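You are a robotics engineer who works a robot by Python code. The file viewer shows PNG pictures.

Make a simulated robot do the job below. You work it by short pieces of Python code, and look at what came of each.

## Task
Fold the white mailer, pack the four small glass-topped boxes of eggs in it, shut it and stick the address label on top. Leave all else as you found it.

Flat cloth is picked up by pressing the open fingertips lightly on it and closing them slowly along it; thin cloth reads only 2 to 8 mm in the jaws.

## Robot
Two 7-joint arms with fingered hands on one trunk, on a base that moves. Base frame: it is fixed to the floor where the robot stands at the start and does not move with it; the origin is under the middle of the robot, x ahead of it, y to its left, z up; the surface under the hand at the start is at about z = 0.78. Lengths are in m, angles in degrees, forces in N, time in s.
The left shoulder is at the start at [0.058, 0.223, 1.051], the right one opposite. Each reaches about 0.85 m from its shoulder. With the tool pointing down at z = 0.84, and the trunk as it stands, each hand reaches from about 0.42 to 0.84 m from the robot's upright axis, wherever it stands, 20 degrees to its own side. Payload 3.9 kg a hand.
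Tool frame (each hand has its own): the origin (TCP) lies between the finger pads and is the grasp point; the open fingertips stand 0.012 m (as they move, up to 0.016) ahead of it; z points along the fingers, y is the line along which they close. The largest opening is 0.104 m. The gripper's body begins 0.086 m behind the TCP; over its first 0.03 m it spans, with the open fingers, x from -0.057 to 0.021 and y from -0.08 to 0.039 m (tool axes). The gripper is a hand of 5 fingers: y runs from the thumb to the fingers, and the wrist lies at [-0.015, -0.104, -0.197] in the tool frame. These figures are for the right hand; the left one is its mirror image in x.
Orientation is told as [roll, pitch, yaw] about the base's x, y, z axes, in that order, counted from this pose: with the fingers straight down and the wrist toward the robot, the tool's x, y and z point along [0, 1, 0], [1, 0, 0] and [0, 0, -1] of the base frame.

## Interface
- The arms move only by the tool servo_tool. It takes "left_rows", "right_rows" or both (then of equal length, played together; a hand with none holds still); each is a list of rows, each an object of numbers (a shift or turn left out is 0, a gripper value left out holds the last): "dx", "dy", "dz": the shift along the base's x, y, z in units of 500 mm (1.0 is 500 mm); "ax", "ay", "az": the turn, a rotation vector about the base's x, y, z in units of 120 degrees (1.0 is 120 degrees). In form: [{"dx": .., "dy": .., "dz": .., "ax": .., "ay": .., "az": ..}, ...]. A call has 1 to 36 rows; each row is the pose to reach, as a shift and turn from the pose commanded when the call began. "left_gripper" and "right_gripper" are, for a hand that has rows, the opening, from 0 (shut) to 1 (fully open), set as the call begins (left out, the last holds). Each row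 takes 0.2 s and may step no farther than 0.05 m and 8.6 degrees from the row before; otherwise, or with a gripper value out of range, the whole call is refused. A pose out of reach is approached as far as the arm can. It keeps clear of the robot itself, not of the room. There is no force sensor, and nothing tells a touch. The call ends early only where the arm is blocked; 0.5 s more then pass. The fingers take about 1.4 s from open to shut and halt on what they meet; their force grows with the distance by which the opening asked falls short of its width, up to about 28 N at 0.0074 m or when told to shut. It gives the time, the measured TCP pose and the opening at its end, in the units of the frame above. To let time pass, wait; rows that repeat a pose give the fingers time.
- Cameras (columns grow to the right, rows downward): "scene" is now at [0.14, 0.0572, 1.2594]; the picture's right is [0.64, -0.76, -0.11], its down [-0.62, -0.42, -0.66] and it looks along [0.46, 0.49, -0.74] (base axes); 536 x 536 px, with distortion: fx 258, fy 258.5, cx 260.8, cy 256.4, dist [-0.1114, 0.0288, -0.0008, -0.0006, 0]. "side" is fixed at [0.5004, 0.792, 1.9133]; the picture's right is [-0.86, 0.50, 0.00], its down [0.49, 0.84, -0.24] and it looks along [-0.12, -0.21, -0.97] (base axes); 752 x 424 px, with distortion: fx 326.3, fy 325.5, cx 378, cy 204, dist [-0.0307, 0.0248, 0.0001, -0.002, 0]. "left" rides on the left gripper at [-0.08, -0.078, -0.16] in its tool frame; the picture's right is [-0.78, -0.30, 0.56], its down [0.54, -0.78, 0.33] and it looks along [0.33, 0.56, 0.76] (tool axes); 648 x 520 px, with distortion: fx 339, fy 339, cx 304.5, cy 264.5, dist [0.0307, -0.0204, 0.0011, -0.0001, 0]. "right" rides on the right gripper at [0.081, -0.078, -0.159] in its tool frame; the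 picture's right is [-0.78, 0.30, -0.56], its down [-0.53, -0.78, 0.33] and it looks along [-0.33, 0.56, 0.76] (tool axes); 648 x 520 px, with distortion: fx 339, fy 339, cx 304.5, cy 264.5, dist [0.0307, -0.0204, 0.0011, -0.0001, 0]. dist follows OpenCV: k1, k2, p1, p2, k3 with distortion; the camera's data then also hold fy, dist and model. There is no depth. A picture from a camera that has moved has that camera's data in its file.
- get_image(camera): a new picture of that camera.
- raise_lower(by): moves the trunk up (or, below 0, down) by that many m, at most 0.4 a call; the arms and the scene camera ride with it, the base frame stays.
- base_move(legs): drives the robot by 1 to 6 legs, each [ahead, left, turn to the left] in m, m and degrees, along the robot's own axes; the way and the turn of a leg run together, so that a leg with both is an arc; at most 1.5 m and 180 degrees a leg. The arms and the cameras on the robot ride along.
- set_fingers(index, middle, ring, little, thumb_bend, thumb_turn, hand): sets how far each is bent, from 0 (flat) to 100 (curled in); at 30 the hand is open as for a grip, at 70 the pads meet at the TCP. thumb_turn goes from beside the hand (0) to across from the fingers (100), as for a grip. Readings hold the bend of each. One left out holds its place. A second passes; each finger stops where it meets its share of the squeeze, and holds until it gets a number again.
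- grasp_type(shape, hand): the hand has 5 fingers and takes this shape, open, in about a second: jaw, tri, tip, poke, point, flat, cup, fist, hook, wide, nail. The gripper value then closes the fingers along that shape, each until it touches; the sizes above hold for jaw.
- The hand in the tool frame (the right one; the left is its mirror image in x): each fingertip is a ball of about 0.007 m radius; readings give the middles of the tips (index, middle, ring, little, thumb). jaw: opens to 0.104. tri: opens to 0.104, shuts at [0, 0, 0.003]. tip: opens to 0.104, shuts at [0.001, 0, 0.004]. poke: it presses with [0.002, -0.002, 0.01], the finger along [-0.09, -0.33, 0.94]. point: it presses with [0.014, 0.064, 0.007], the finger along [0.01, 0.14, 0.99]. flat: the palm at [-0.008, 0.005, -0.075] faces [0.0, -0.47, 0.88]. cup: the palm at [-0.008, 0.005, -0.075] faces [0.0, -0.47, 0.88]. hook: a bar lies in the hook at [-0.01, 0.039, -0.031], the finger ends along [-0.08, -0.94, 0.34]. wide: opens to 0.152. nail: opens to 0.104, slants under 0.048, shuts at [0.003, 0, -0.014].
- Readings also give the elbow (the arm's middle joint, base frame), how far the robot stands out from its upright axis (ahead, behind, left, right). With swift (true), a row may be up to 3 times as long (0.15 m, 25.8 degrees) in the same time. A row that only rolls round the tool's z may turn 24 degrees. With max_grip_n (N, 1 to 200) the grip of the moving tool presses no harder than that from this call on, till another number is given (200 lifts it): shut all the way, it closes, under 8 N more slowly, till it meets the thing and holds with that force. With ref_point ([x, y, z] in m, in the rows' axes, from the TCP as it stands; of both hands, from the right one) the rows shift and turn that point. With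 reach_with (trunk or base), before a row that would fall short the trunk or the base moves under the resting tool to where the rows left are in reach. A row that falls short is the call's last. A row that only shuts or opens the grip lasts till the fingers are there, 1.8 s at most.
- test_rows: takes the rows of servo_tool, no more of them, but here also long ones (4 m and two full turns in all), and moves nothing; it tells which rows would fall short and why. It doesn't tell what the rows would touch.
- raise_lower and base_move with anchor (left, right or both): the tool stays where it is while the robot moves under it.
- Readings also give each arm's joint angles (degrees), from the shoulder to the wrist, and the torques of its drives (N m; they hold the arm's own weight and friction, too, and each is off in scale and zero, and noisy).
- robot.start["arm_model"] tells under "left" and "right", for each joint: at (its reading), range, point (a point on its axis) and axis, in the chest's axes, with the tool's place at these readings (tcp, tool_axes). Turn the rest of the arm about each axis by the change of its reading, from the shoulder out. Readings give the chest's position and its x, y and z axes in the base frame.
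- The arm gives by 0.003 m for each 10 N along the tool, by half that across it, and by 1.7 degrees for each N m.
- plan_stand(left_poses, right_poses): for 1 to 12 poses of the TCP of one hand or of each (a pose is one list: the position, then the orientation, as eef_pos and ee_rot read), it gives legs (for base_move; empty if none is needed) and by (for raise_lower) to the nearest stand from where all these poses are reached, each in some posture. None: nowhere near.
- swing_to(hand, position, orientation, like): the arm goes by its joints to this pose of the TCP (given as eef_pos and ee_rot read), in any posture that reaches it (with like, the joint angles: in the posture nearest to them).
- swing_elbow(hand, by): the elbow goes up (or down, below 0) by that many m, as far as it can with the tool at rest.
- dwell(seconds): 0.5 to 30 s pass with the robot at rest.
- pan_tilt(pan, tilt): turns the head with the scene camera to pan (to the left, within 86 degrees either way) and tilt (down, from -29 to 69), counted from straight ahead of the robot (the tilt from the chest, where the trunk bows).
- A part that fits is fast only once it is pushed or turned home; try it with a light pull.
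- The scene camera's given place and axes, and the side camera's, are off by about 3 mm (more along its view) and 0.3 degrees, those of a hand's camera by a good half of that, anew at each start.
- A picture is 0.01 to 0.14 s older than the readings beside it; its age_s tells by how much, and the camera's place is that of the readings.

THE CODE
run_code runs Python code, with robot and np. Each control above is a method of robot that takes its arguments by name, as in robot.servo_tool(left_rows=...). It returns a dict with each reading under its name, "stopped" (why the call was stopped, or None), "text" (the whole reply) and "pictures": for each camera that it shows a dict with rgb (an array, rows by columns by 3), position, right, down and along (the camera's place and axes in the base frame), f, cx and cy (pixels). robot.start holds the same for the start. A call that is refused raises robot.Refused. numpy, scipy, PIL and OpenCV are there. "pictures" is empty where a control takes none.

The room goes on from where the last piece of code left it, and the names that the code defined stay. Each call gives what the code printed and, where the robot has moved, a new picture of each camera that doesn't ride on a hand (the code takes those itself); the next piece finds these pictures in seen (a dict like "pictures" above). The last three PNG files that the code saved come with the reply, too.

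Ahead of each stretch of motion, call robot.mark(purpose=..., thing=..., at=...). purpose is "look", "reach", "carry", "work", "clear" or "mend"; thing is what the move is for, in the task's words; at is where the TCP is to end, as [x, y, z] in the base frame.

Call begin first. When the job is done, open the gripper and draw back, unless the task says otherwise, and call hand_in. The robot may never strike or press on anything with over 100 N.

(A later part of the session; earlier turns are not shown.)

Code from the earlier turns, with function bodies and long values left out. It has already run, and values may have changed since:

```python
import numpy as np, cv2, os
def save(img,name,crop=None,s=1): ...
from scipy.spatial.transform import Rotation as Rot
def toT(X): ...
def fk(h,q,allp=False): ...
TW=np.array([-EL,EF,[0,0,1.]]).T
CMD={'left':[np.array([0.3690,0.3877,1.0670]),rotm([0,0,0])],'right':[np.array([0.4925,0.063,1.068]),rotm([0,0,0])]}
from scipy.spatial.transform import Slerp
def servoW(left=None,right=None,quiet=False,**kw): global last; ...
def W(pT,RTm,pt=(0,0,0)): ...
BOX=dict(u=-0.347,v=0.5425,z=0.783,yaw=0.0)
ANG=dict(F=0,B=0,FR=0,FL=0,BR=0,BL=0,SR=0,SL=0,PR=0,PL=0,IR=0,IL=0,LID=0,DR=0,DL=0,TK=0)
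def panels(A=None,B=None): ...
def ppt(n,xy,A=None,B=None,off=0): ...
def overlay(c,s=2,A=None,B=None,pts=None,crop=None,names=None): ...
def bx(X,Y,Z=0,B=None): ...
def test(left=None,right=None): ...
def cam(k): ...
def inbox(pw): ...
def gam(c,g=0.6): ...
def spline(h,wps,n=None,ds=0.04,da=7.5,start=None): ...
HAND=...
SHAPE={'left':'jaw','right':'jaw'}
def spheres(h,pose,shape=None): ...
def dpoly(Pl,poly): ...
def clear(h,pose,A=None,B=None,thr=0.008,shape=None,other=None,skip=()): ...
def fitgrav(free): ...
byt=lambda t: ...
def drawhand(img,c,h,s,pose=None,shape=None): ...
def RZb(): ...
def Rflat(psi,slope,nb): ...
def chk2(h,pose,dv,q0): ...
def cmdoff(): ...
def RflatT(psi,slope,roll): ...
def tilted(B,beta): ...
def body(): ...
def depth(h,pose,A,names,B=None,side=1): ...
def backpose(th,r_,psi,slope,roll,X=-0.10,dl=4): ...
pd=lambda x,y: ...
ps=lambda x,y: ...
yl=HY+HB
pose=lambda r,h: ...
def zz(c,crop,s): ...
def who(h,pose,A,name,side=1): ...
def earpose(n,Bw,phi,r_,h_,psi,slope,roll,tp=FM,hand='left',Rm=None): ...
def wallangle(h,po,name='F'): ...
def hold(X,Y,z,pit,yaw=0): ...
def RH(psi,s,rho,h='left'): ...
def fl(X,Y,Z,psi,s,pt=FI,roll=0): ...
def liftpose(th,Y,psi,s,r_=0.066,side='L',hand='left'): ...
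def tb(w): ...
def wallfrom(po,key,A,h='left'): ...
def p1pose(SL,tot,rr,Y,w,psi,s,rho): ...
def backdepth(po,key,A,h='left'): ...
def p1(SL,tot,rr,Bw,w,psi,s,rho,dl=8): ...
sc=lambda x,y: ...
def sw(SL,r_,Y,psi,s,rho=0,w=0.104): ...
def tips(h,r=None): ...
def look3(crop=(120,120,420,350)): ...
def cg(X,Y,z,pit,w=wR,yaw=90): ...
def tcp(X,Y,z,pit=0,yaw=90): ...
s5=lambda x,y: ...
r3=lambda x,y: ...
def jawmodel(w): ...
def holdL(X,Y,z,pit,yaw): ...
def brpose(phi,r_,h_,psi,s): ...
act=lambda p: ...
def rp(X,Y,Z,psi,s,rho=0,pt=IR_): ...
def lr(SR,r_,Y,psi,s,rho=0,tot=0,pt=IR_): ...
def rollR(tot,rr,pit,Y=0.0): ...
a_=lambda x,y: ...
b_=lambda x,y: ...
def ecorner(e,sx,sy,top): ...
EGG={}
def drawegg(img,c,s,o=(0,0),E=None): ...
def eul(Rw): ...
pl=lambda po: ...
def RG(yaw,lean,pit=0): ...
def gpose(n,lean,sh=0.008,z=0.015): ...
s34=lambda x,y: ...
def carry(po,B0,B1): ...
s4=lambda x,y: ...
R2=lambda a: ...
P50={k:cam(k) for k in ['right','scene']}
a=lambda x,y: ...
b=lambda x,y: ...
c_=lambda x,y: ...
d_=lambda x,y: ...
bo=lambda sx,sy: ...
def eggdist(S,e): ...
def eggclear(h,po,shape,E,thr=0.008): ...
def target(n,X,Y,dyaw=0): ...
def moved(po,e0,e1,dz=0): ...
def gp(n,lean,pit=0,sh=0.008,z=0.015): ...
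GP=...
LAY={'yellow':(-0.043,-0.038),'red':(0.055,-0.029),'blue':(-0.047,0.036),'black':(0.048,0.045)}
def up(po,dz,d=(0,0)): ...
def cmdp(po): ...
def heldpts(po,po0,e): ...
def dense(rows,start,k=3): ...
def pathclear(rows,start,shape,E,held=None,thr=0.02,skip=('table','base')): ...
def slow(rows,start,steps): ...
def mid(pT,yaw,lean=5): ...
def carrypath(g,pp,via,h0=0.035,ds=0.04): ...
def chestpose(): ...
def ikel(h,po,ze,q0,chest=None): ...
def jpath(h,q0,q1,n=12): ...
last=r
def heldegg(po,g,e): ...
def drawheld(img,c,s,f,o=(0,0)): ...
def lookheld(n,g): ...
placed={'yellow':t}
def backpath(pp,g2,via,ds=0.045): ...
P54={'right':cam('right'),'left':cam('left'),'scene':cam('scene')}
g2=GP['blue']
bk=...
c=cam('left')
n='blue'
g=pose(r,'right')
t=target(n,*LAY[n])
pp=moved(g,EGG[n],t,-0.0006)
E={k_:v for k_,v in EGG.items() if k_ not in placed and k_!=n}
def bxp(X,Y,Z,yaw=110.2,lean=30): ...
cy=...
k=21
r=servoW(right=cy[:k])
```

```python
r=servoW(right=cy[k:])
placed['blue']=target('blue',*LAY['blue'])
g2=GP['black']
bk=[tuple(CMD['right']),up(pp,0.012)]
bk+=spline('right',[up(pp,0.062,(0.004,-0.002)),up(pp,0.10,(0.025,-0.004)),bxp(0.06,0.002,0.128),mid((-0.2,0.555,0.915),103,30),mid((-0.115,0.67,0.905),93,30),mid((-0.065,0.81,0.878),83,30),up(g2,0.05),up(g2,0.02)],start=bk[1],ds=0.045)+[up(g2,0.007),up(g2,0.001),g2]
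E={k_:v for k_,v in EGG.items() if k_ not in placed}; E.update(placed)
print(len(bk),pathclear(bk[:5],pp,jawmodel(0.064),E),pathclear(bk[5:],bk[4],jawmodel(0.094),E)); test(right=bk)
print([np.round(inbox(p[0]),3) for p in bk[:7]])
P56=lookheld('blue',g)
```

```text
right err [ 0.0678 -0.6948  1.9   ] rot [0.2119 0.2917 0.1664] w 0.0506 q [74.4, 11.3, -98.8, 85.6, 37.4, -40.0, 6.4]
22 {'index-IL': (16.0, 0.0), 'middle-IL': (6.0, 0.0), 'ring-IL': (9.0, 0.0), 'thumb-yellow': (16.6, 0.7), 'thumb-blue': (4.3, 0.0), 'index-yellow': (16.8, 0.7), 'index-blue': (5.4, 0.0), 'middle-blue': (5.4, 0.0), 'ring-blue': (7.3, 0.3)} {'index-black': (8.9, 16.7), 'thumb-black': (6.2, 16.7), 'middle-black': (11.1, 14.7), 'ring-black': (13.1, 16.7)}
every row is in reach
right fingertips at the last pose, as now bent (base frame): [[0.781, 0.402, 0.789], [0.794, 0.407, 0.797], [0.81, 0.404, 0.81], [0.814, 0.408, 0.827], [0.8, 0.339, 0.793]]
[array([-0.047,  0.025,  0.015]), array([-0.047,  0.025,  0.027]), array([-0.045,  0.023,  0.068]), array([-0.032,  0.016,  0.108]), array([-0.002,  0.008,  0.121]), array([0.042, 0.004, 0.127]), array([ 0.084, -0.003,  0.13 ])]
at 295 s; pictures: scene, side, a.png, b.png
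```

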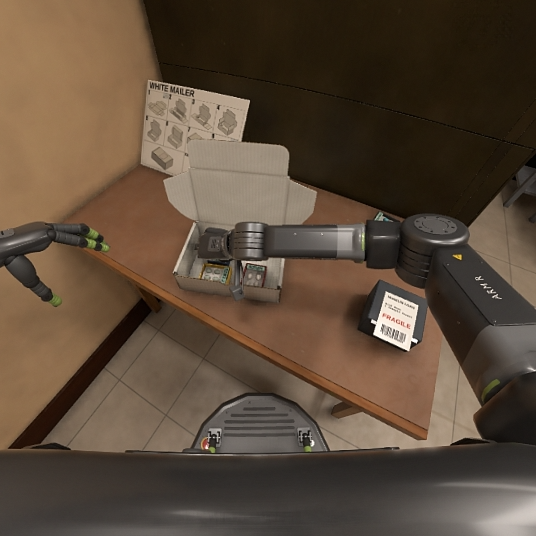

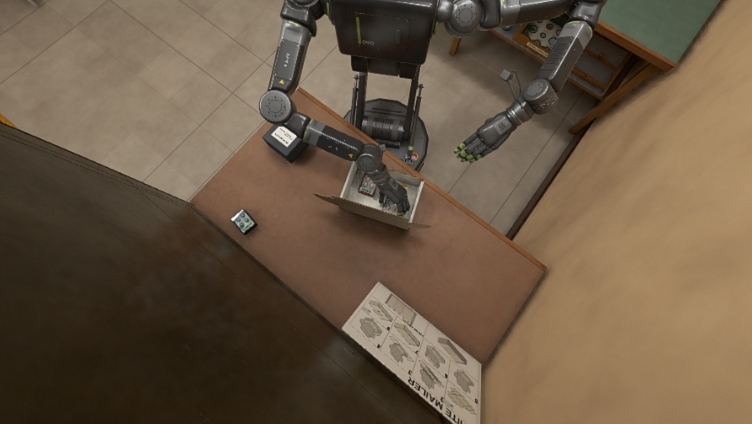

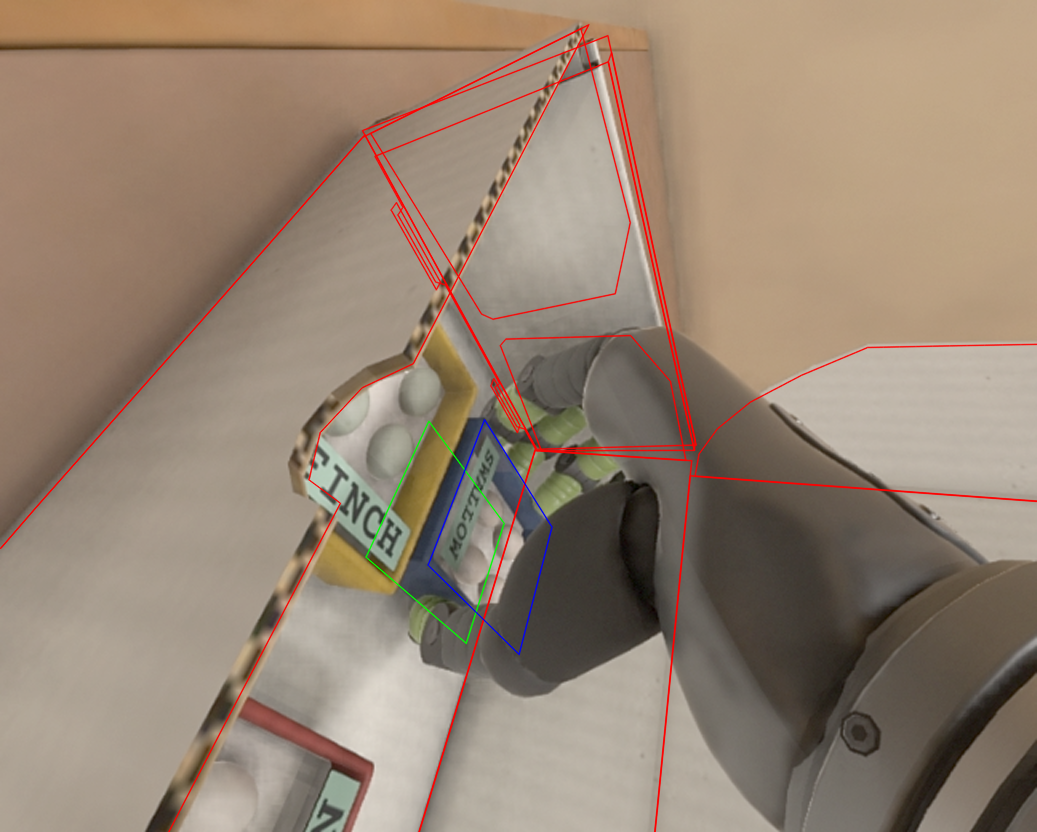

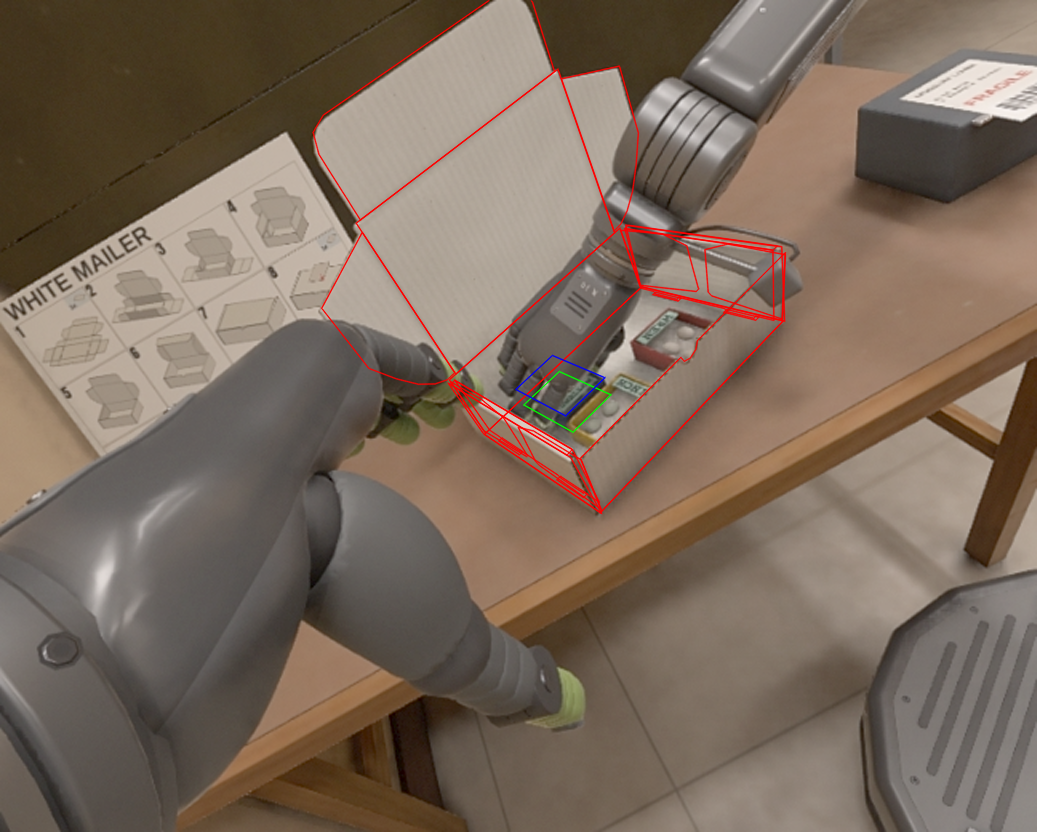

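```python
robot.mark(purpose='clear',thing='blue box of eggs',at=[float(x) for x in bk[4][0]])
r=servoW(right=bk[:1],right_gripper=0.064/0.104,quiet=True); print(r['right_grip_width'])
r=servoW(right=bk[1:5],quiet=True)
robot.mark(purpose='reach',thing='black box of eggs',at=[float(x) for x in g2[0]])
r=servoW(right=bk[5:],right_gripper=0.096/0.104)
c=cam('right'); save(drawegg(overlay(gam(c),1.6),c,1.6),'a.png')
c=cam('left'); save(drawegg(overlay(gam(c),1.6),c,1.6,E={k_:v for k_,v in placed.items()}),'b.png')
```

```text
0.0658
right err [ 1.2929 -0.9282 -1.3   ] rot [-0.0834  0.1142 -0.0851] w 0.0954 q [75.7, 51.6, -96.9, 64.8, 96.5, -21.0, -53.7]
at 304 s; pictures: scene, side, a.png, b.png
```

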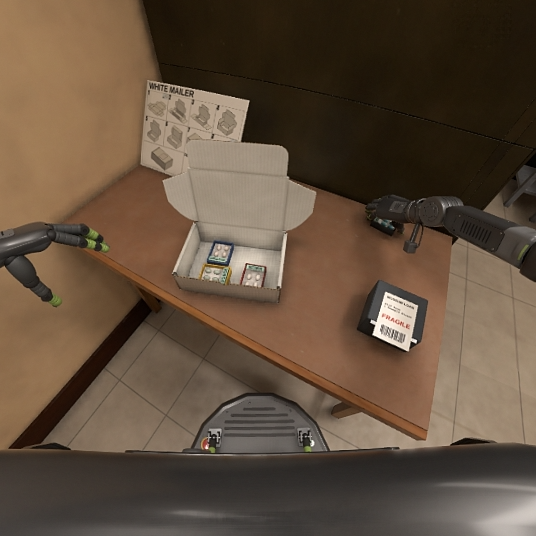

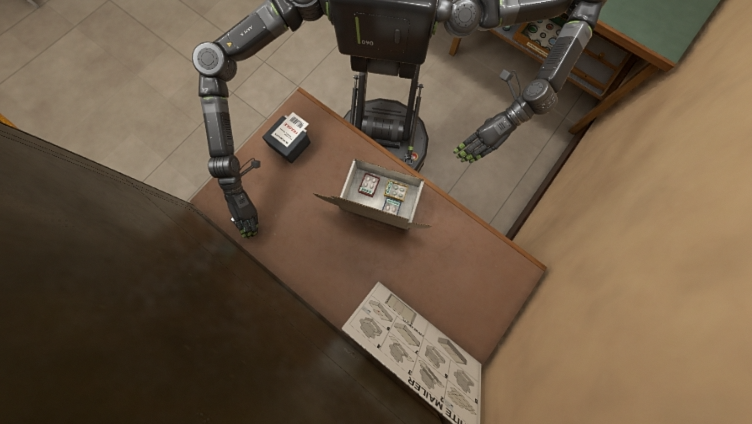

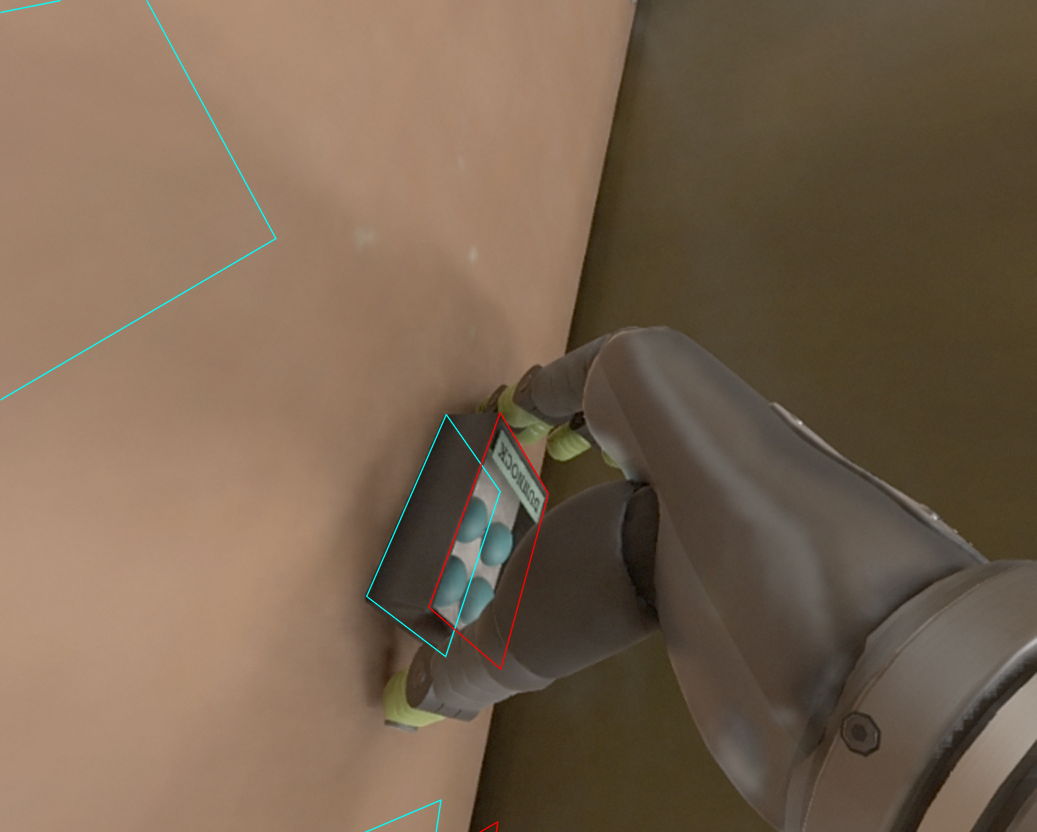

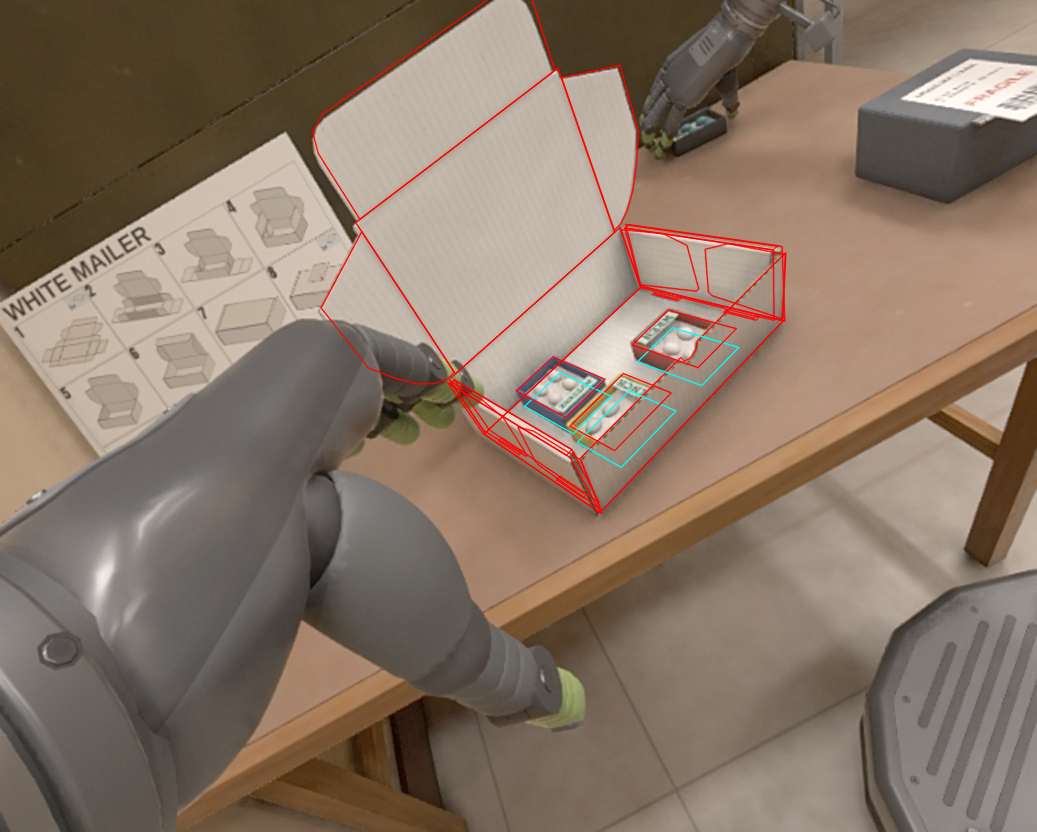

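```python
r=servoW(right=[tuple(CMD['right'])],right_gripper=0.062/0.104,max_grip_n=8)
print(r['t'],r['right_fingertips'],r['right_bend'])
n='black'; g=pose(r,'right'); t=target(n,*LAY[n]); pp=moved(g,EGG[n],t,-0.0006)
E={k_:v for k_,v in EGG.items() if k_ not in placed and k_!=n}; E.update(placed)
cy=carrypath(g,pp,[mid((-0.065,0.81,0.875),84,30),mid((-0.115,0.67,0.905),94,30),mid((-0.2,0.565,0.915),104,30),bxp(0.11,0.008,0.13),up(pp,0.092,(0.012,-0.003))])
print(len(cy),pathclear(cy,g,jawmodel(0.073),E,(g,EGG[n]))); test(right=cy)
print([np.round(inbox(p[0]),3) for p in cy[10:]])
print(clear('right',pp,shape=jawmodel(0.082),thr=0.02),eggclear('right',pp,jawmodel(0.082),placed,0.02))
P55=lookheld(n,g)
```

```text
right err [ 0.9209 -0.781  -0.8   ] rot [-0.0834  0.1142 -0.0851] w 0.0686 q [75.7, 51.6, -96.9, 64.8, 96.5, -21.1, -53.6]
307.4 [[0.0055, 0.043, 0.0039], [-0.0114, 0.0432, 0.0047], [-0.0283, 0.04, 0.0008], [-0.0425, 0.04, -0.0119], [0.0001, -0.0417, 0.0037]] [42.0, 42.0, 45.0, 46.0, 45.0, 99.0]
21 {'thumb-IR': (10.0, 16.0), 'held-B': (9.6, 20.0), 'little-LID': (15.0, 16.7), 'held-LID': (17.7, 16.0), 'ring-B': (16.0, 18.7), 'little-B': (12.0, 19.3), 'held-red': (10.5, 16.7), 'index-blue': (13.9, 20.7), 'middle-blue': (9.1, 20.7), 'thumb-red': (14.2, 20.7), 'ring-blue': (15.5, 20.7)}
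every row is in reach
right fingertips at the last pose, as now bent (base frame): [[0.368, 0.55, 0.789], [0.379, 0.56, 0.798], [0.39, 0.566, 0.81], [0.396, 0.57, 0.827], [0.427, 0.49, 0.792]]
[array([ 0.205, -0.   ,  0.133]), array([ 0.173, -0.009,  0.134]), array([ 0.134, -0.001,  0.132]), array([0.096, 0.013, 0.127]), array([0.062, 0.028, 0.11 ]), array([0.05 , 0.036, 0.076]), array([0.049, 0.036, 0.037]), array([0.049, 0.036, 0.025]), array([0.049, 0.036, 0.019]), array([0.049, 0.036, 0.016]), array([0.049, 0.036, 0.014])]
{'thumb-base': 4, 'thumb-BR': 15, 'thumb-SR': 15, 'thumb-PR': 15, 'thumb-IR': 8, 'thumb-table': 6, 'index-base': 1, 'index-table': 4, 'middle-base': 9, 'middle-table': 11, 'ring-B': 16, 'little-B': 13} {'thumb-red': np.float64(15.6), 'index-blue': np.float64(11.8), 'middle-blue': np.float64(6.3), 'ring-blue': np.float64(12.5)}
at 310 s; pictures: scene, side, a.png, b.png
```

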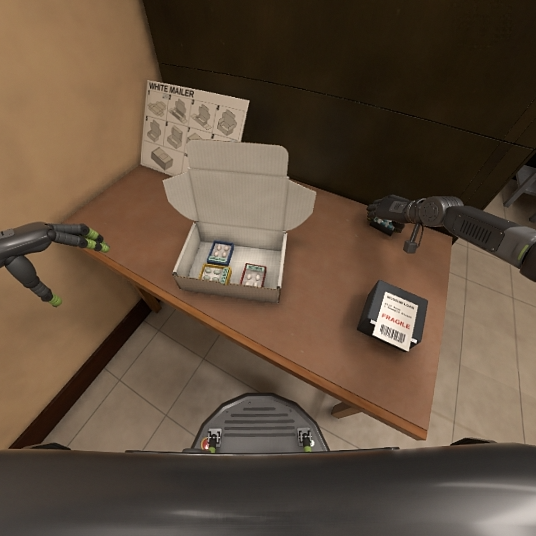

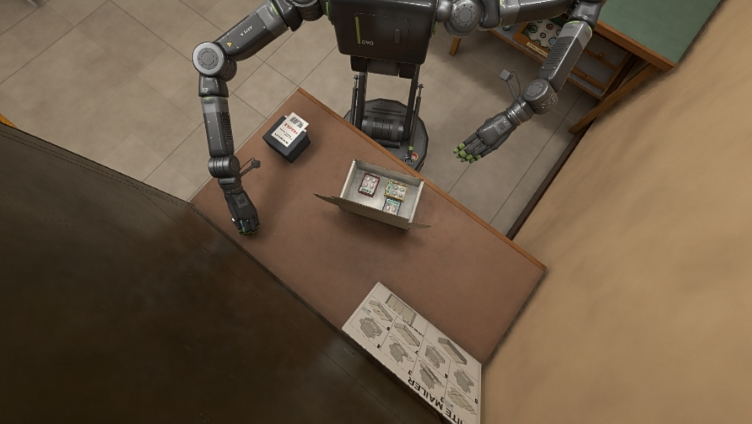

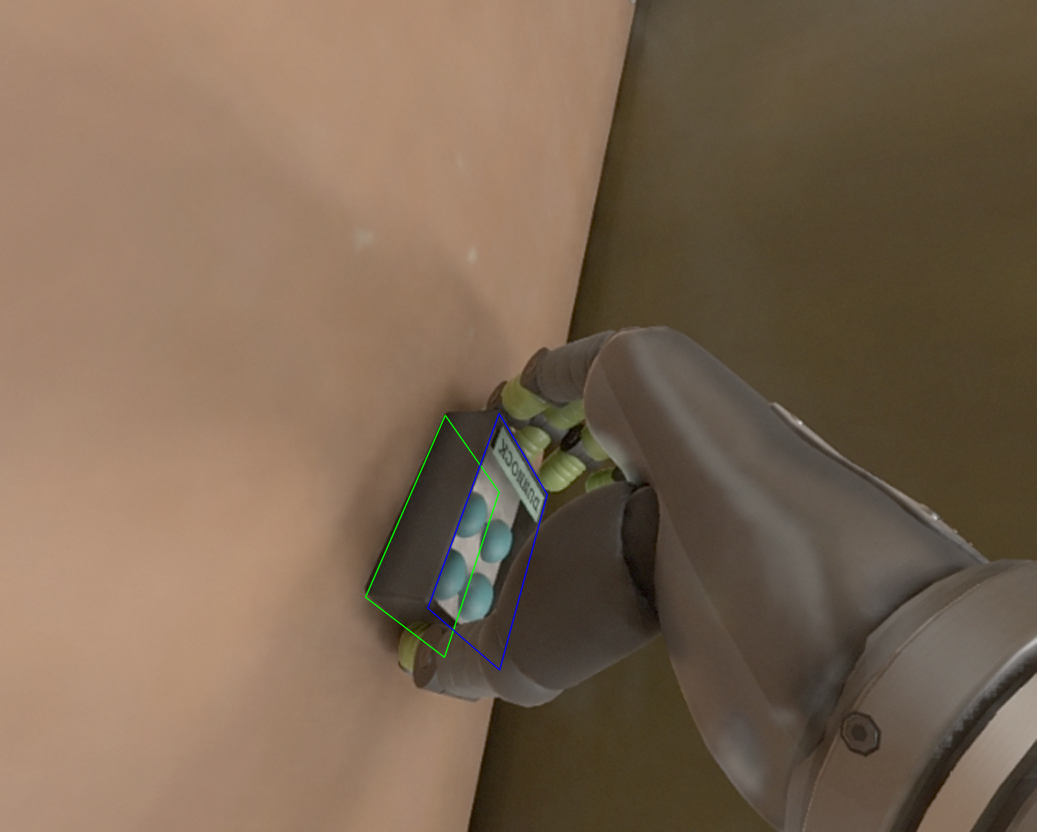

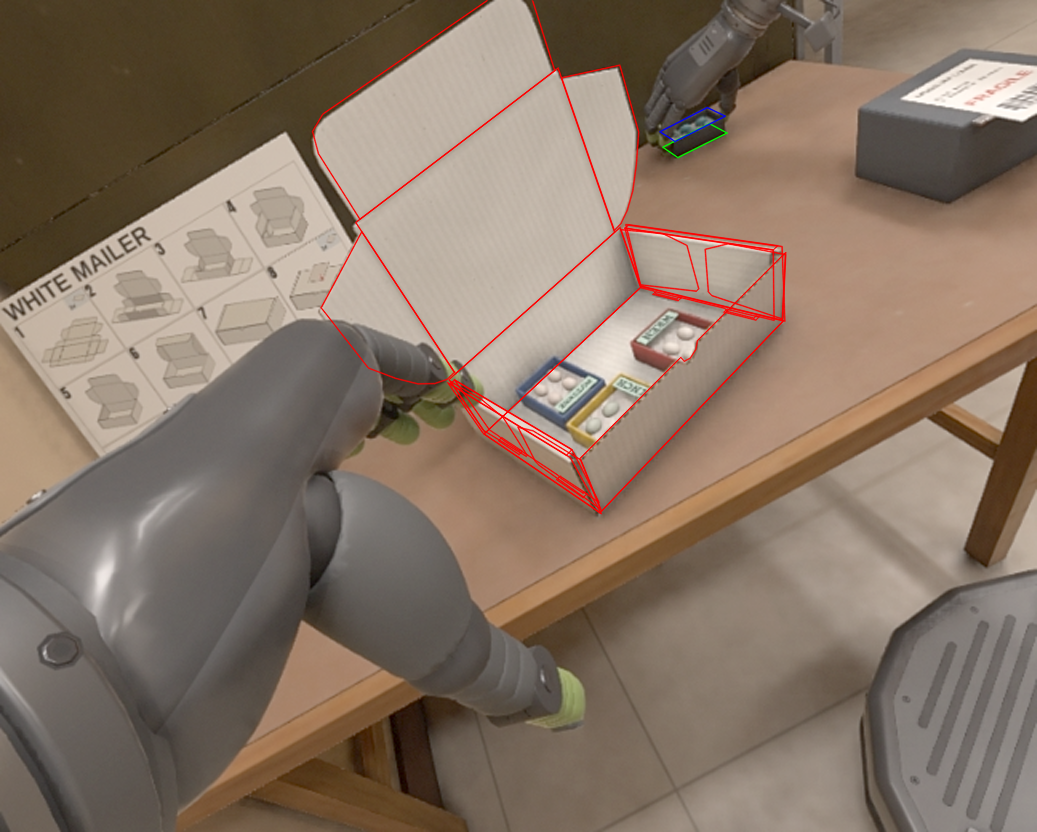

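```python
robot.mark(purpose='carry',thing='black box of eggs',at=[float(x) for x in pp[0]])
r=servoW(right=cy)
print(r['right_fingertips'])
placed['black']=target('black',*LAY['black'])
P56=lookheld('black',g)
```

```text
right err [-1.3711 -2.0201  3.5   ] rot [0.2721 0.4195 0.0834] w 0.067 q [74.3, 27.0, -99.2, 96.9, 37.4, -36.3, 3.2]
[[0.0059, 0.0419, 0.0035], [-0.0106, 0.0419, 0.0034], [-0.0275, 0.0355, -0.0006], [-0.0426, 0.0392, -0.012], [0.0001, -0.0417, 0.0037]]
at 316 s; pictures: scene, side, a.png, b.png
```

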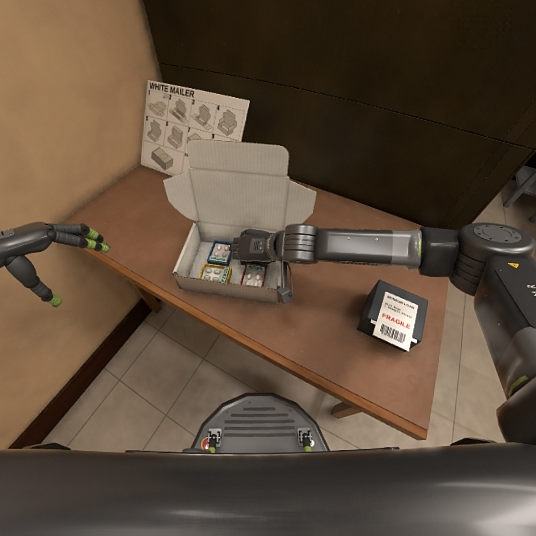

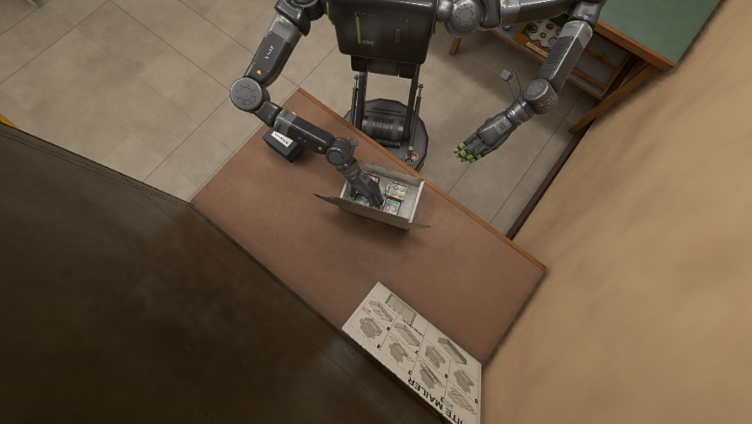

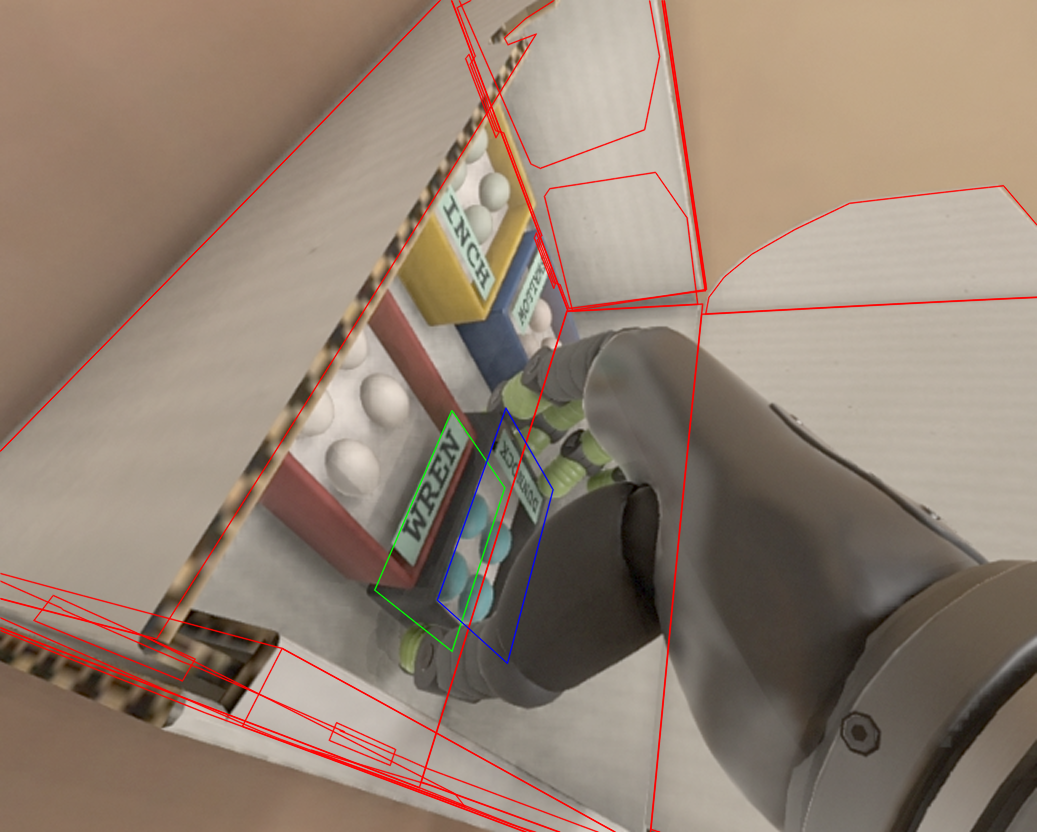

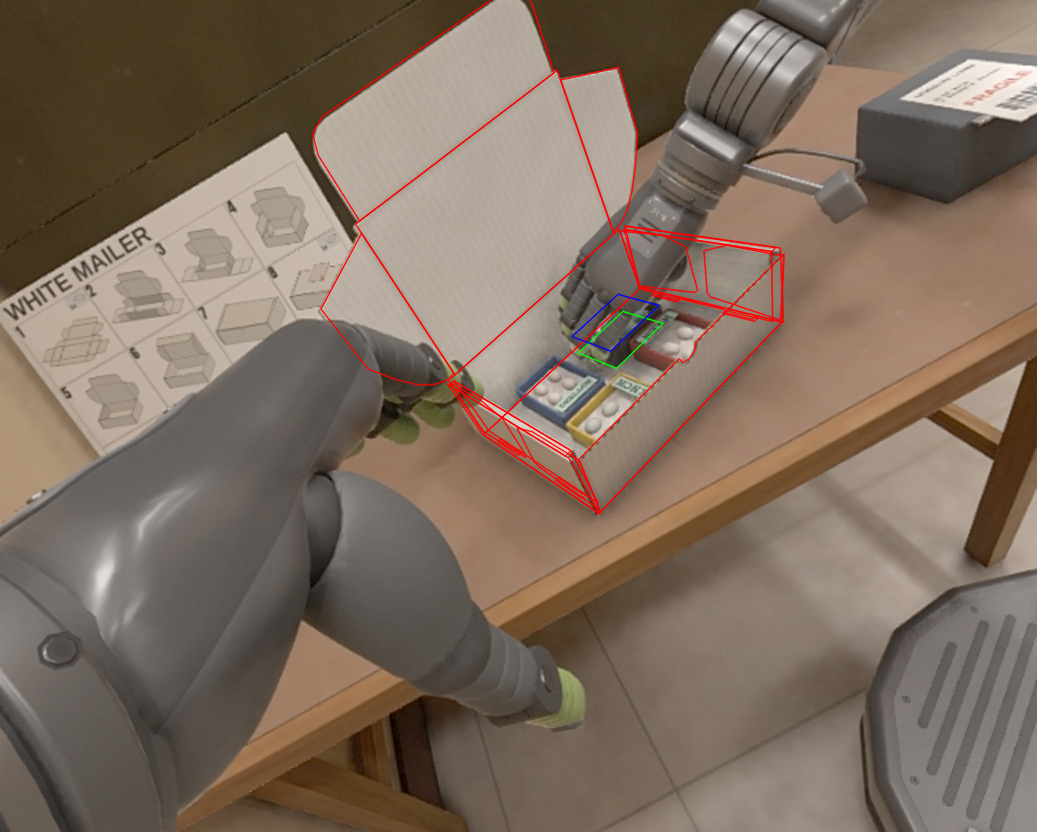

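```python
print(HAND.keys())
np.set_printoptions(linewidth=200)
for n,S in HAND['jaw'].items(): print(n,len(S)); print(np.round(S[::max(1,len(S)//8)]*1000,0).astype(int).tolist(), np.round(S[-1]*1000))
c=cam('right'); print(toT(c['position']-CMD['right'][1]@np.array([0.081,-0.078,-0.159])),toT(CMD['right'][0]))
```

```text
dict_keys(['jaw', 'flat', 'jaw104', 'jaw060', 'jaw035', 'jaw050', 'jaw055', 'jaw056', 'jaw008', 'jaw092', 'jaw093', 'jaw085', 'jaw074', 'jaw066', 'jaw084', 'jaw073', 'jaw054', 'jaw063', 'jaw076', 'jaw064', 'jaw094', 'jaw082'])
palm 36
[[8, 24, -83, 12], [7, -3, -96, 15], [3, -35, -116, 19], [-10, 5, -91, 14], [-11, -27, -111, 18], [-28, 5, -91, 14], [-26, -19, -106, 17], [-45, 14, -87, 13], [-43, -11, -101, 16]] [ -39.  -35. -116.   19.]
wrist 7
[[-15, -50, -125, 28], [-15, -62, -142, 32], [-15, -75, -158, 37], [-15, -75, -158, 37], [-15, -85, -171, 42], [-15, -94, -184, 48], [-15, -104, -197, 53]] [ -15. -104. -197.   53.]
cam 9
[[88, -89, -174, 28], [74, -87, -172, 20], [60, -85, -170, 12], [60, -85, -170, 12], [48, -83, -168, 12], [36, -81, -166, 12], [24, -79, -164, 12], [12, -77, -162, 12], [0, -75, -160, 12]] [   0.  -75. -160.   12.]
thumb 19
[[0, -60, 2, 8], [0, -55, -11, 10], [0, -53, -18, 11], [0, -49, -31, 11], [0, -44, -44, 12], [0, -42, -50, 12], [0, -39, -62, 14], [0, -35, -75, 16], [0, -33, -82, 15], [0, -28, -97, 14]] [  0. -28. -97.  14.]
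index 16
[[6, 59, 3, 7], [6, 54, -11, 8], [6, 52, -17, 8], [7, 47, -29, 8], [7, 45, -35, 8], [7, 41, -47, 9], [8, 36, -60, 9], [8, 32, -72, 9]] [  8.  30. -78.  10.]
middle 16
[[-11, 59, 4, 7], [-11, 66, -12, 8], [-11, 66, -19, 8], [-11, 65, -33, 8], [-11, 65, -40, 8], [-11, 57, -50, 9], [-11, 48, -61, 9], [-11, 40, -71, 9]] [-11.  36. -76.  10.]
ring 16
[[-28, 60, 0, 7], [-28, 64, -15, 8], [-28, 63, -22, 8], [-28, 62, -35, 8], [-28, 61, -42, 8], [-28, 53, -52, 9], [-29, 44, -63, 9], [-29, 36, -73, 9]] [-29.  32. -78.  10.]
little 14
[[-43, 57, -19, 7], [-43, 56, -25, 7], [-44, 54, -31, 7], [-44, 53, -38, 8], [-45, 51, -44, 8], [-45, 50, -50, 8], [-45, 50, -50, 8], [-45, 46, -55, 8], [-46, 42, -59, 8], [-46, 38, -64, 9], [-46, 34, -69, 9], [-46, 30, -74, 9], [-47, 26, -78, 9], [-47, 22, -83, 10]] [-47.  22. -83.  10.]
[-0.3378  0.5613  0.7983] [-0.337   0.5626  0.7955]
at 318 s; pictures: none, as the robot has not moved
```

```python
def campose(c): return np.array(c['position']),np.array([c['right'],c['down'],c['along']]).T
p0,R0=campose(P55['right']); rel_p=g[1].T@(p0-g[0]); rel_R=g[1].T@R0
def handfromcam(c):
    p,Rc=campose(c); Rm=Rc@rel_R.T; return p-Rm@rel_p,Rm
print(toT(handfromcam(c)[0]),toT(pp[0]),toT(g[0]),toT(pose(last,'right')[0]))
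def flappt(side,th,phi,y,d,off=0,A0=None):
    "table-frame point on a dust flap's outer side; phi = lid angle above level"
    A=lidA(phi,th); s=1 if side=='R' else -1
    return ppt('D'+side,(s*(0.1142+d),yl+y),A,off=-0.001-off)
def lidA(phi,th=None,tk=None):
    A=dict(ANG); b=float(np.clip(ANG['B']+(95-phi)*0.5,ANG['B'],89.5)); A['B']=b; A['LID']=180-phi-b
    if th is not None: A['DR']=A['DL']=th
    if tk is not None: A['TK']=tk
    return A
for th,phi in ((0,95),(45,95),(98,95),(98,45)):
    print(th,phi,np.round(inbox(TW@flappt('R',th,phi,0.105,0.066)),4),np.round(inbox(TW@flappt('R',th,phi,0.105,0.066,0.007)),4))
cp,cR=chestpose()
for h in CMD: print(h,[np.round(inbox(cR@p+cp),3) for p in fk(h,np.array(last[h+'_joint angles']),True)[2][[1,3,5]]],last[h+'_joint angles'],np.round(inbox(CMD[h][0]),3))
```

```text
[-0.3355  0.561   0.7972] [-0.337   0.5626  0.796 ] [-0.0528  0.8718  0.7944] [-0.3384  0.5605  0.799 ]
0 95 [0.1802 0.0989 0.1797] [0.1802 0.1059 0.1791]
45 95 [0.1616 0.0521 0.1838] [0.1665 0.057  0.1833]
98 95 [0.106  0.0326 0.1855] [0.1129 0.0317 0.1855]
98 45 [ 0.106  -0.0384  0.1034] [ 0.1129 -0.0391  0.1027]
left [array([-0.084, -0.48 ,  0.378]), array([-0.385, -0.594,  0.441]), array([-0.342, -0.302,  0.375])] [54.3, 108.9, -60.6, 127.8, 138.5, -34.9, -38.4] [-0.217 -0.195  0.22 ]
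right [array([ 0.356, -0.408,  0.377]), array([ 0.44 , -0.106,  0.279]), array([ 0.153, -0.052,  0.195])] [74.3, 27.0, -99.2, 96.9, 37.4, -36.3, 3.2] [0.049 0.036 0.014]
at 318 s; pictures: none, as the robot has not moved
```

```python
def closest(S,T,poly):
    "closest sphere to a panel: distance, point in panel frame, normal (table frame)"
    Pl=(S[:,:3]-T[:3,3])@T[:3,:3]; d=dpoly(Pl,poly)-S[:,3]; i=d.argmin(); p=Pl[i]
    a=poly[:,:2]; b=np.roll(a,-1,0)
    ins=(((a[:,1]>p[1])!=(b[:,1]>p[1]))&(p[0]<(b[:,0]-a[:,0])*(p[1]-a[:,1])/(b[:,1]-a[:,1]+1e-12)+a[:,0])).sum()%2==1
    if ins: q=p[:2]
    else:
        t=np.clip(((p[:2]-a)*(b-a)).sum(-1)/((b-a)**2).sum(-1),0,1); Q=a+t[:,None]*(b-a); q=Q[np.linalg.norm(Q-p[:2],axis=1).argmin()]
    q=np.r_[q,-0.001]; n=p-q; n/=np.linalg.norm(n)
    return d[i],q,T[:3,:3]@n,i
def finespheres(h,po,shape,names):
    sp=spheres(h,po,shape); out=[];lab=[]
    for n in names:
        S=sp[n]; t=np.linspace(0,len(S)-1,4*len(S)); F=np.array([np.interp(t,np.arange(len(S)),S[:,k]) for k in range(4)]).T
        out.append(F); L=np.r_[0,np.cumsum(np.linalg.norm(np.diff(F[:,:3],axis=0),axis=1))]; lab+=[(n,round(x*1000)) for x in L]
    return np.vstack(out),lab
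def roll_contact(h,panel,states,po0,shape,names=('index','middle','ring','little'),sub=5,pen=0.0005):
    "states: (A,RTm) list. The hand follows the panel without slip."
    po=po0; out=[]; info=[]
    def settle(po,T,poly):
        for _ in range(6):
            S,lab=finespheres(h,po,shape,names); d,q,n,i=closest(S,T,poly); po=(po[0]-TW@(n*(d+pen)),po[1])
            if abs(d+pen)<5e-5: break
        return po,q,n,lab[i]
    T,poly=panels(states[0][0])[panel]; po,q,n,lb=settle(po,T,poly); out.append(po); info.append((q,n,lb))
    for (A0,R0),(A1,R1) in zip(states[:-1],states[1:]):
        sl=Slerp([0,1],Rot.from_matrix([R0,R1]))
        for k in range(1,sub+1):
            f=k/sub; A={m:A0[m]*(1-f)+A1[m]*f for m in A0}; loc=po[1].T@(TW@(T[:3,:3]@q+T[:3,3])-po[0])
            T,poly=panels(A)[panel]; Rm=TW@sl(f).as_matrix(); po=(TW@(T[:3,:3]@q+T[:3,3])-Rm@loc,Rm)
            po,q,n,lb=settle(po,T,poly)
        out.append(po); info.append((q,n,lb))
    return out,info
RZ=lambda:Rot.from_euler('z',BOX['yaw'],degrees=True).as_matrix()
def stage1(side,w=0.075,y0=0.116,back=0.02,sched=None,verbose=True):
    h='right' if side=='R' else 'left'; s=1 if side=='R' else -1; shp=jawmodel(w)
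    th0=ANG['D'+side]; st=[]
    for th,phi,psi,sl in sched:
        th=th+th0*max(0,1-th/60); st.append((lidA(phi,th),RH(s*psi,sl,0,h)))
    I=HAND[shp]['index']; L=np.r_[0,np.cumsum(np.linalg.norm(np.diff(I[:,:3],axis=0),axis=1))]; pt=np.array([np.interp(back,L,I[:,k]) for k in range(3)])*[s,1,1]
    e=ppt('D'+side,(s*0.18,yl+y0),st[0][0],off=-0.001)+RZ()@np.array([s*0.009,0.003,0])
    out,info=roll_contact(h,'D'+side,st,W(e,st[0][1],pt),shp)
    if verbose:
        for (A,_),po,(q,n,lb) in zip(st,out,info):
            print(round(A['D'+side]),round(180-A['B']-A['LID']),np.round(inbox(po[0]),3),lb,'d,y',round((abs(q[0])-0.1142)*1000),round((q[1]-yl)*1000),'n',np.round(RZ().T@n,2),{k:v for k,v in clear(h,po,A,shape=shp,thr=0.008).items() if not k.endswith(('FR','FL','BR','BL','SR','SL','IR','IL'))})
    return out,st
sched=[(0,95,38,10),(12,96,38,10),(26,96,38,10),(42,96,38,10),(58,96,38,11),(74,95,38,12),(88,94,39,14),(98,90,40,17),(100,82,41,21),(100,73,42,25),(99,64,43,29),(98,55,44,33),(97,48,45,36),(96,43,45,38)]
oR,sR=stage1('R',sched=sched); oL,sL=stage1('L',sched=sched,verbose=False)
for a_,b_ in zip(oR,oL):
    SHAPE_bak=dict(SHAPE); SHAPE.update(left='jaw075',right='jaw075')
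    print({k:v for k,v in clear('right',a_,thr=-1,other=b_).items() if 'other' in k},end=' '); SHAPE.update(SHAPE_bak)
print(SHAPE)
```

```text
1 95 [0.142 0.083 0.182] ('index', 17) d,y 66 116 n [ 0.8   0.59 -0.05] {'index-DR': 0, 'middle-DR': 6, 'ring-DR': 4, 'little-DR': 2}
13 96 [0.14  0.072 0.183] ('index', 17) d,y 66 116 n [ 0.8   0.59 -0.06] {'index-DR': 0, 'middle-DR': 6, 'ring-DR': 4, 'little-DR': 2}
27 96 [0.135 0.057 0.185] ('index', 17) d,y 66 116 n [ 0.8   0.59 -0.06] {'index-DR': 0, 'middle-DR': 4, 'ring-DR': 4, 'little-DR': 2}
42 96 [0.125 0.042 0.186] ('index', 17) d,y 66 116 n [ 0.8   0.59 -0.06] {'index-DR': 0, 'middle-DR': 1, 'ring-DR': 2, 'little-DR': 2}
58 96 [0.115 0.033 0.187] ('index', 0) d,y 48 114 n [ 0.85  0.53 -0.06] {'index-DR': 0, 'middle-DR': 1, 'ring-DR': 3, 'little-DR': 6}
74 95 [0.103 0.025 0.187] ('index', 0) d,y 46 114 n [ 0.96  0.27 -0.02] {'index-DR': 0, 'middle-DR': 1, 'ring-DR': 5}
88 94 [0.093 0.02  0.187] ('index', 0) d,y 44 114 n [ 1.    0.03 -0.  ] {'index-DR': -1, 'middle-DR': 1, 'ring-DR': 7}
98 90 [0.086 0.009 0.185] ('index', 0) d,y 43 114 n [ 0.99 -0.14  0.  ] {'index-DR': 0, 'middle-DR': 2}
100 82 [ 0.085 -0.01   0.179] ('index', 0) d,y 43 115 n [ 0.98 -0.17 -0.02] {'index-DR': 0, 'middle-DR': 4}
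100 73 [ 0.086 -0.027  0.169] ('index', 0) d,y 42 115 n [ 0.98 -0.17 -0.05] {'index-DR': -1, 'middle-DR': 5}
99 64 [ 0.088 -0.042  0.157] ('index', 0) d,y 42 116 n [ 0.99 -0.14 -0.07] {'index-DR': 0, 'middle-DR': 6}
98 55 [ 0.089 -0.055  0.143] ('index', 0) d,y 42 116 n [ 0.99 -0.11 -0.08] {'index-DR': 0, 'middle-DR': 7}
97 48 [ 0.091 -0.064  0.131] ('index', 0) d,y 42 117 n [ 0.99 -0.09 -0.08] {'index-DR': 0, 'middle-DR': 8}
96 43 [ 0.091 -0.069  0.122] ('index', 0) d,y 42 117 n [ 0.99 -0.07 -0.08] {'index-DR': 0, 'middle-DR': 8}
{} {} {} {} {} {} {} {} {} {} {} {} {} {} {'left': 'jaw', 'right': 'jaw092'}
at 318 s; pictures: none, as the robot has not moved
```

```python
def bshift(po,dX=0,dY=0,dZ=0): return (po[0]+TW@RZ()@np.array([dX,dY,dZ]),po[1])
def bpose(X,Y,Z,Rm): return W(bx(X,Y,Z),Rm)
pR0=tuple(CMD['right'])
outR=[pR0,up(pR0,0.014),bshift(pR0,0,-0.001,0.055),bshift(pR0,0.002,-0.012,0.095)]
preR=bshift(oR[0],0.022,0.008,0); preL=bshift(oL[0],-0.022,0.008,0)
sl=Slerp([0,1],Rot.from_matrix([pR0[1],preR[1]])); print(np.degrees(Rot.from_matrix(preR[1]@pR0[1].T).magnitude()))
wR=[(TW@bx(0.075,-0.02,0.16),sl(0.2).as_matrix()),(TW@bx(0.14,-0.02,0.19),sl(0.6).as_matrix()),(TW@bx(0.175,0.02,0.188),sl(0.92).as_matrix()),bshift(oR[0],0.036,-0.012,0),preR]
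apR=spline('right',wR,start=outR[-1],ds=0.045,da=8.3)
apL=spline('left',[bshift(oL[0],-0.05,-0.08,0.005),bshift(oL[0],-0.036,-0.012,0),preL],ds=0.045,da=8.3)
print(len(apR),len(apL))
test(right=outR+apR); test(right=[outR[-1]]+apR[1::2]+oR); test(left=apL+oL)
for h,o,q in (('right',oR,[60,10,-60,100,30,-30,60]),('left',oL,last['left_joint angles'])):
    for po in (o[0],o[7],o[-1]):
        for ze in (1.15,1.05,0.95):
            q1,e,el=ikel(h,po,ze,q); print(h,ze,np.round(q1),round(e,3),np.round(el,2))
```

```text
158.32203115554387
20 14
every row is in reach
right fingertips at the last pose, as now bent (base frame): [[0.558, 0.469, 0.968], [0.558, 0.466, 0.952], [0.552, 0.46, 0.936], [0.551, 0.446, 0.923], [0.475, 0.482, 0.963]]
every row is in reach
right fingertips at the last pose, as now bent (base frame): [[0.391, 0.423, 0.905], [0.391, 0.413, 0.892], [0.385, 0.4, 0.881], [0.386, 0.381, 0.877], [0.307, 0.423, 0.901]]
left hand would fall short: row 25, 26, 27, 28 (row 25: joint 3, 5 at its end (1 is at the shoulder); short by 0.017 m and 4.0 degrees; another posture of the arm reaches the last pose; with reach_with the robot looks for a place from which the rows are in reach)
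left fingertips at the last pose, as now bent (base frame): [[0.237, 0.614, 0.906], [0.227, 0.615, 0.892], [0.214, 0.616, 0.882], [0.189, 0.614, 0.881], [0.225, 0.497, 0.902]]
right 1.15 [  93.   25. -127.  116.   -3.  -98.  208.] 0.0 [0.06 0.58 1.15]
right 1.05 [  71.   33. -100.  116.  -18.  -94.  186.] 0.0 [0.12 0.56 1.05]
right 0.95 [ 45.  32. -71. 116. -30. -84. 164.] 0.0 [0.14 0.5  0.95]
right 1.15 [-95. -88. -66. 123.  40. -29. -42.] 0.0 [-0.18  0.09  1.15]
right 1.05 [-28. -69. -12. 123.   2. -20.  10.] 0.0 [-0.14  0.06  1.05]
right 0.95 [-17. -48. -17. 123. -39. -28.  66.] 0.0 [-0.08  0.08  0.95]
right 1.15 [  93.    9. -124.  130.   26. -110.  201.] 0.0 [-0.03  0.55  1.15]
right 1.05 [-47. -61. -30. 130. -34. -28.  33.] 0.0 [-0.1   0.02  1.05]
right 0.95 [-30. -42. -29. 130. -50. -44.  63.] 0.0 [-0.04  0.04  0.95]
left 1.15 [  93.   54. -126.  112.  151.   54.   28.] 0.0 [-0.61  0.09  1.15]
left 1.05 [ 56.  58. -78. 112. 155.  44.   2.] 0.0 [-0.59  0.03  1.05]
left 0.95 [ 26.  46. -37. 112. 168.  36. -33.] 0.0 [-0.54  0.01  0.95]
left 1.15 [  93.   55. -124.  128.  161.   63.   12.] 0.0 [-0.61  0.08  1.15]
left 1.05 [ 55.  59. -79. 128. 164.  56. -12.] 0.0 [-0.59  0.03  1.05]
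left 0.95 [ 23.  48. -40. 128. 172.  51. -41.] 0.0 [-0.53 -0.    0.95]
left 1.15 [  94.   61. -129.  137.  173.   63.  -10.] 0.0 [-0.61  0.05  1.15]
left 1.05 [ 45.  65. -74. 137. 178.  61. -37.] 0.0 [-0.59 -0.02  1.05]
left 0.95 [ 10.  51. -32. 137. 184.  62. -64.] 0.0 [-0.52 -0.05  0.95]
at 320 s; pictures: scene, side
```

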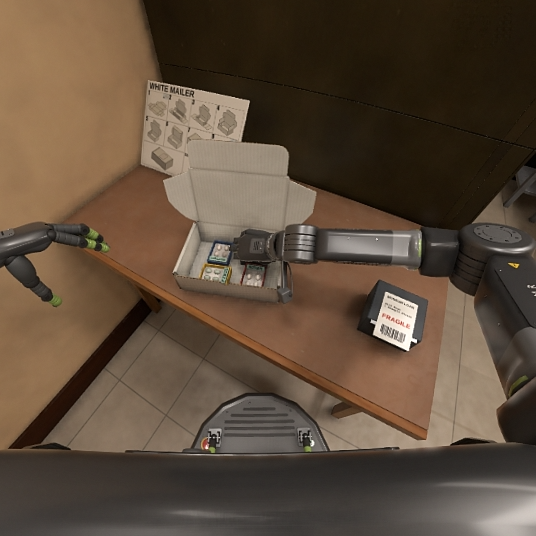

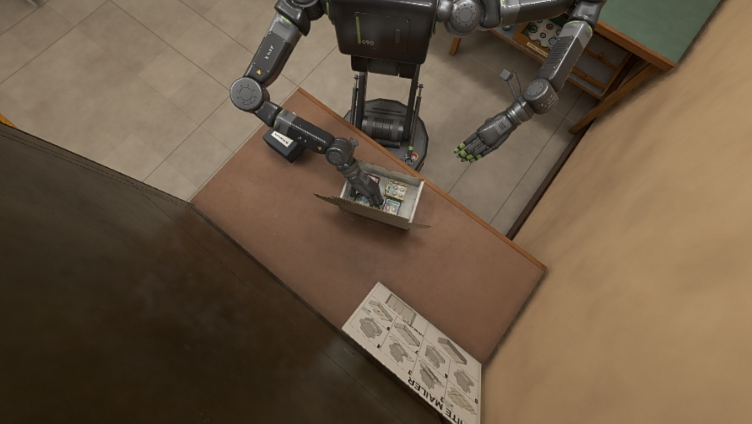

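```python
save(gam(P50['right']),'a.png',(200,300,420,520),4.5); save(gam(P54['scene']),'b.png',(345,265,445,365),10); save(gam(P54['left']),'c.png',(510,10,648,140),7)
```

```text
at 320 s; pictures: a.png, b.png, c.png
```

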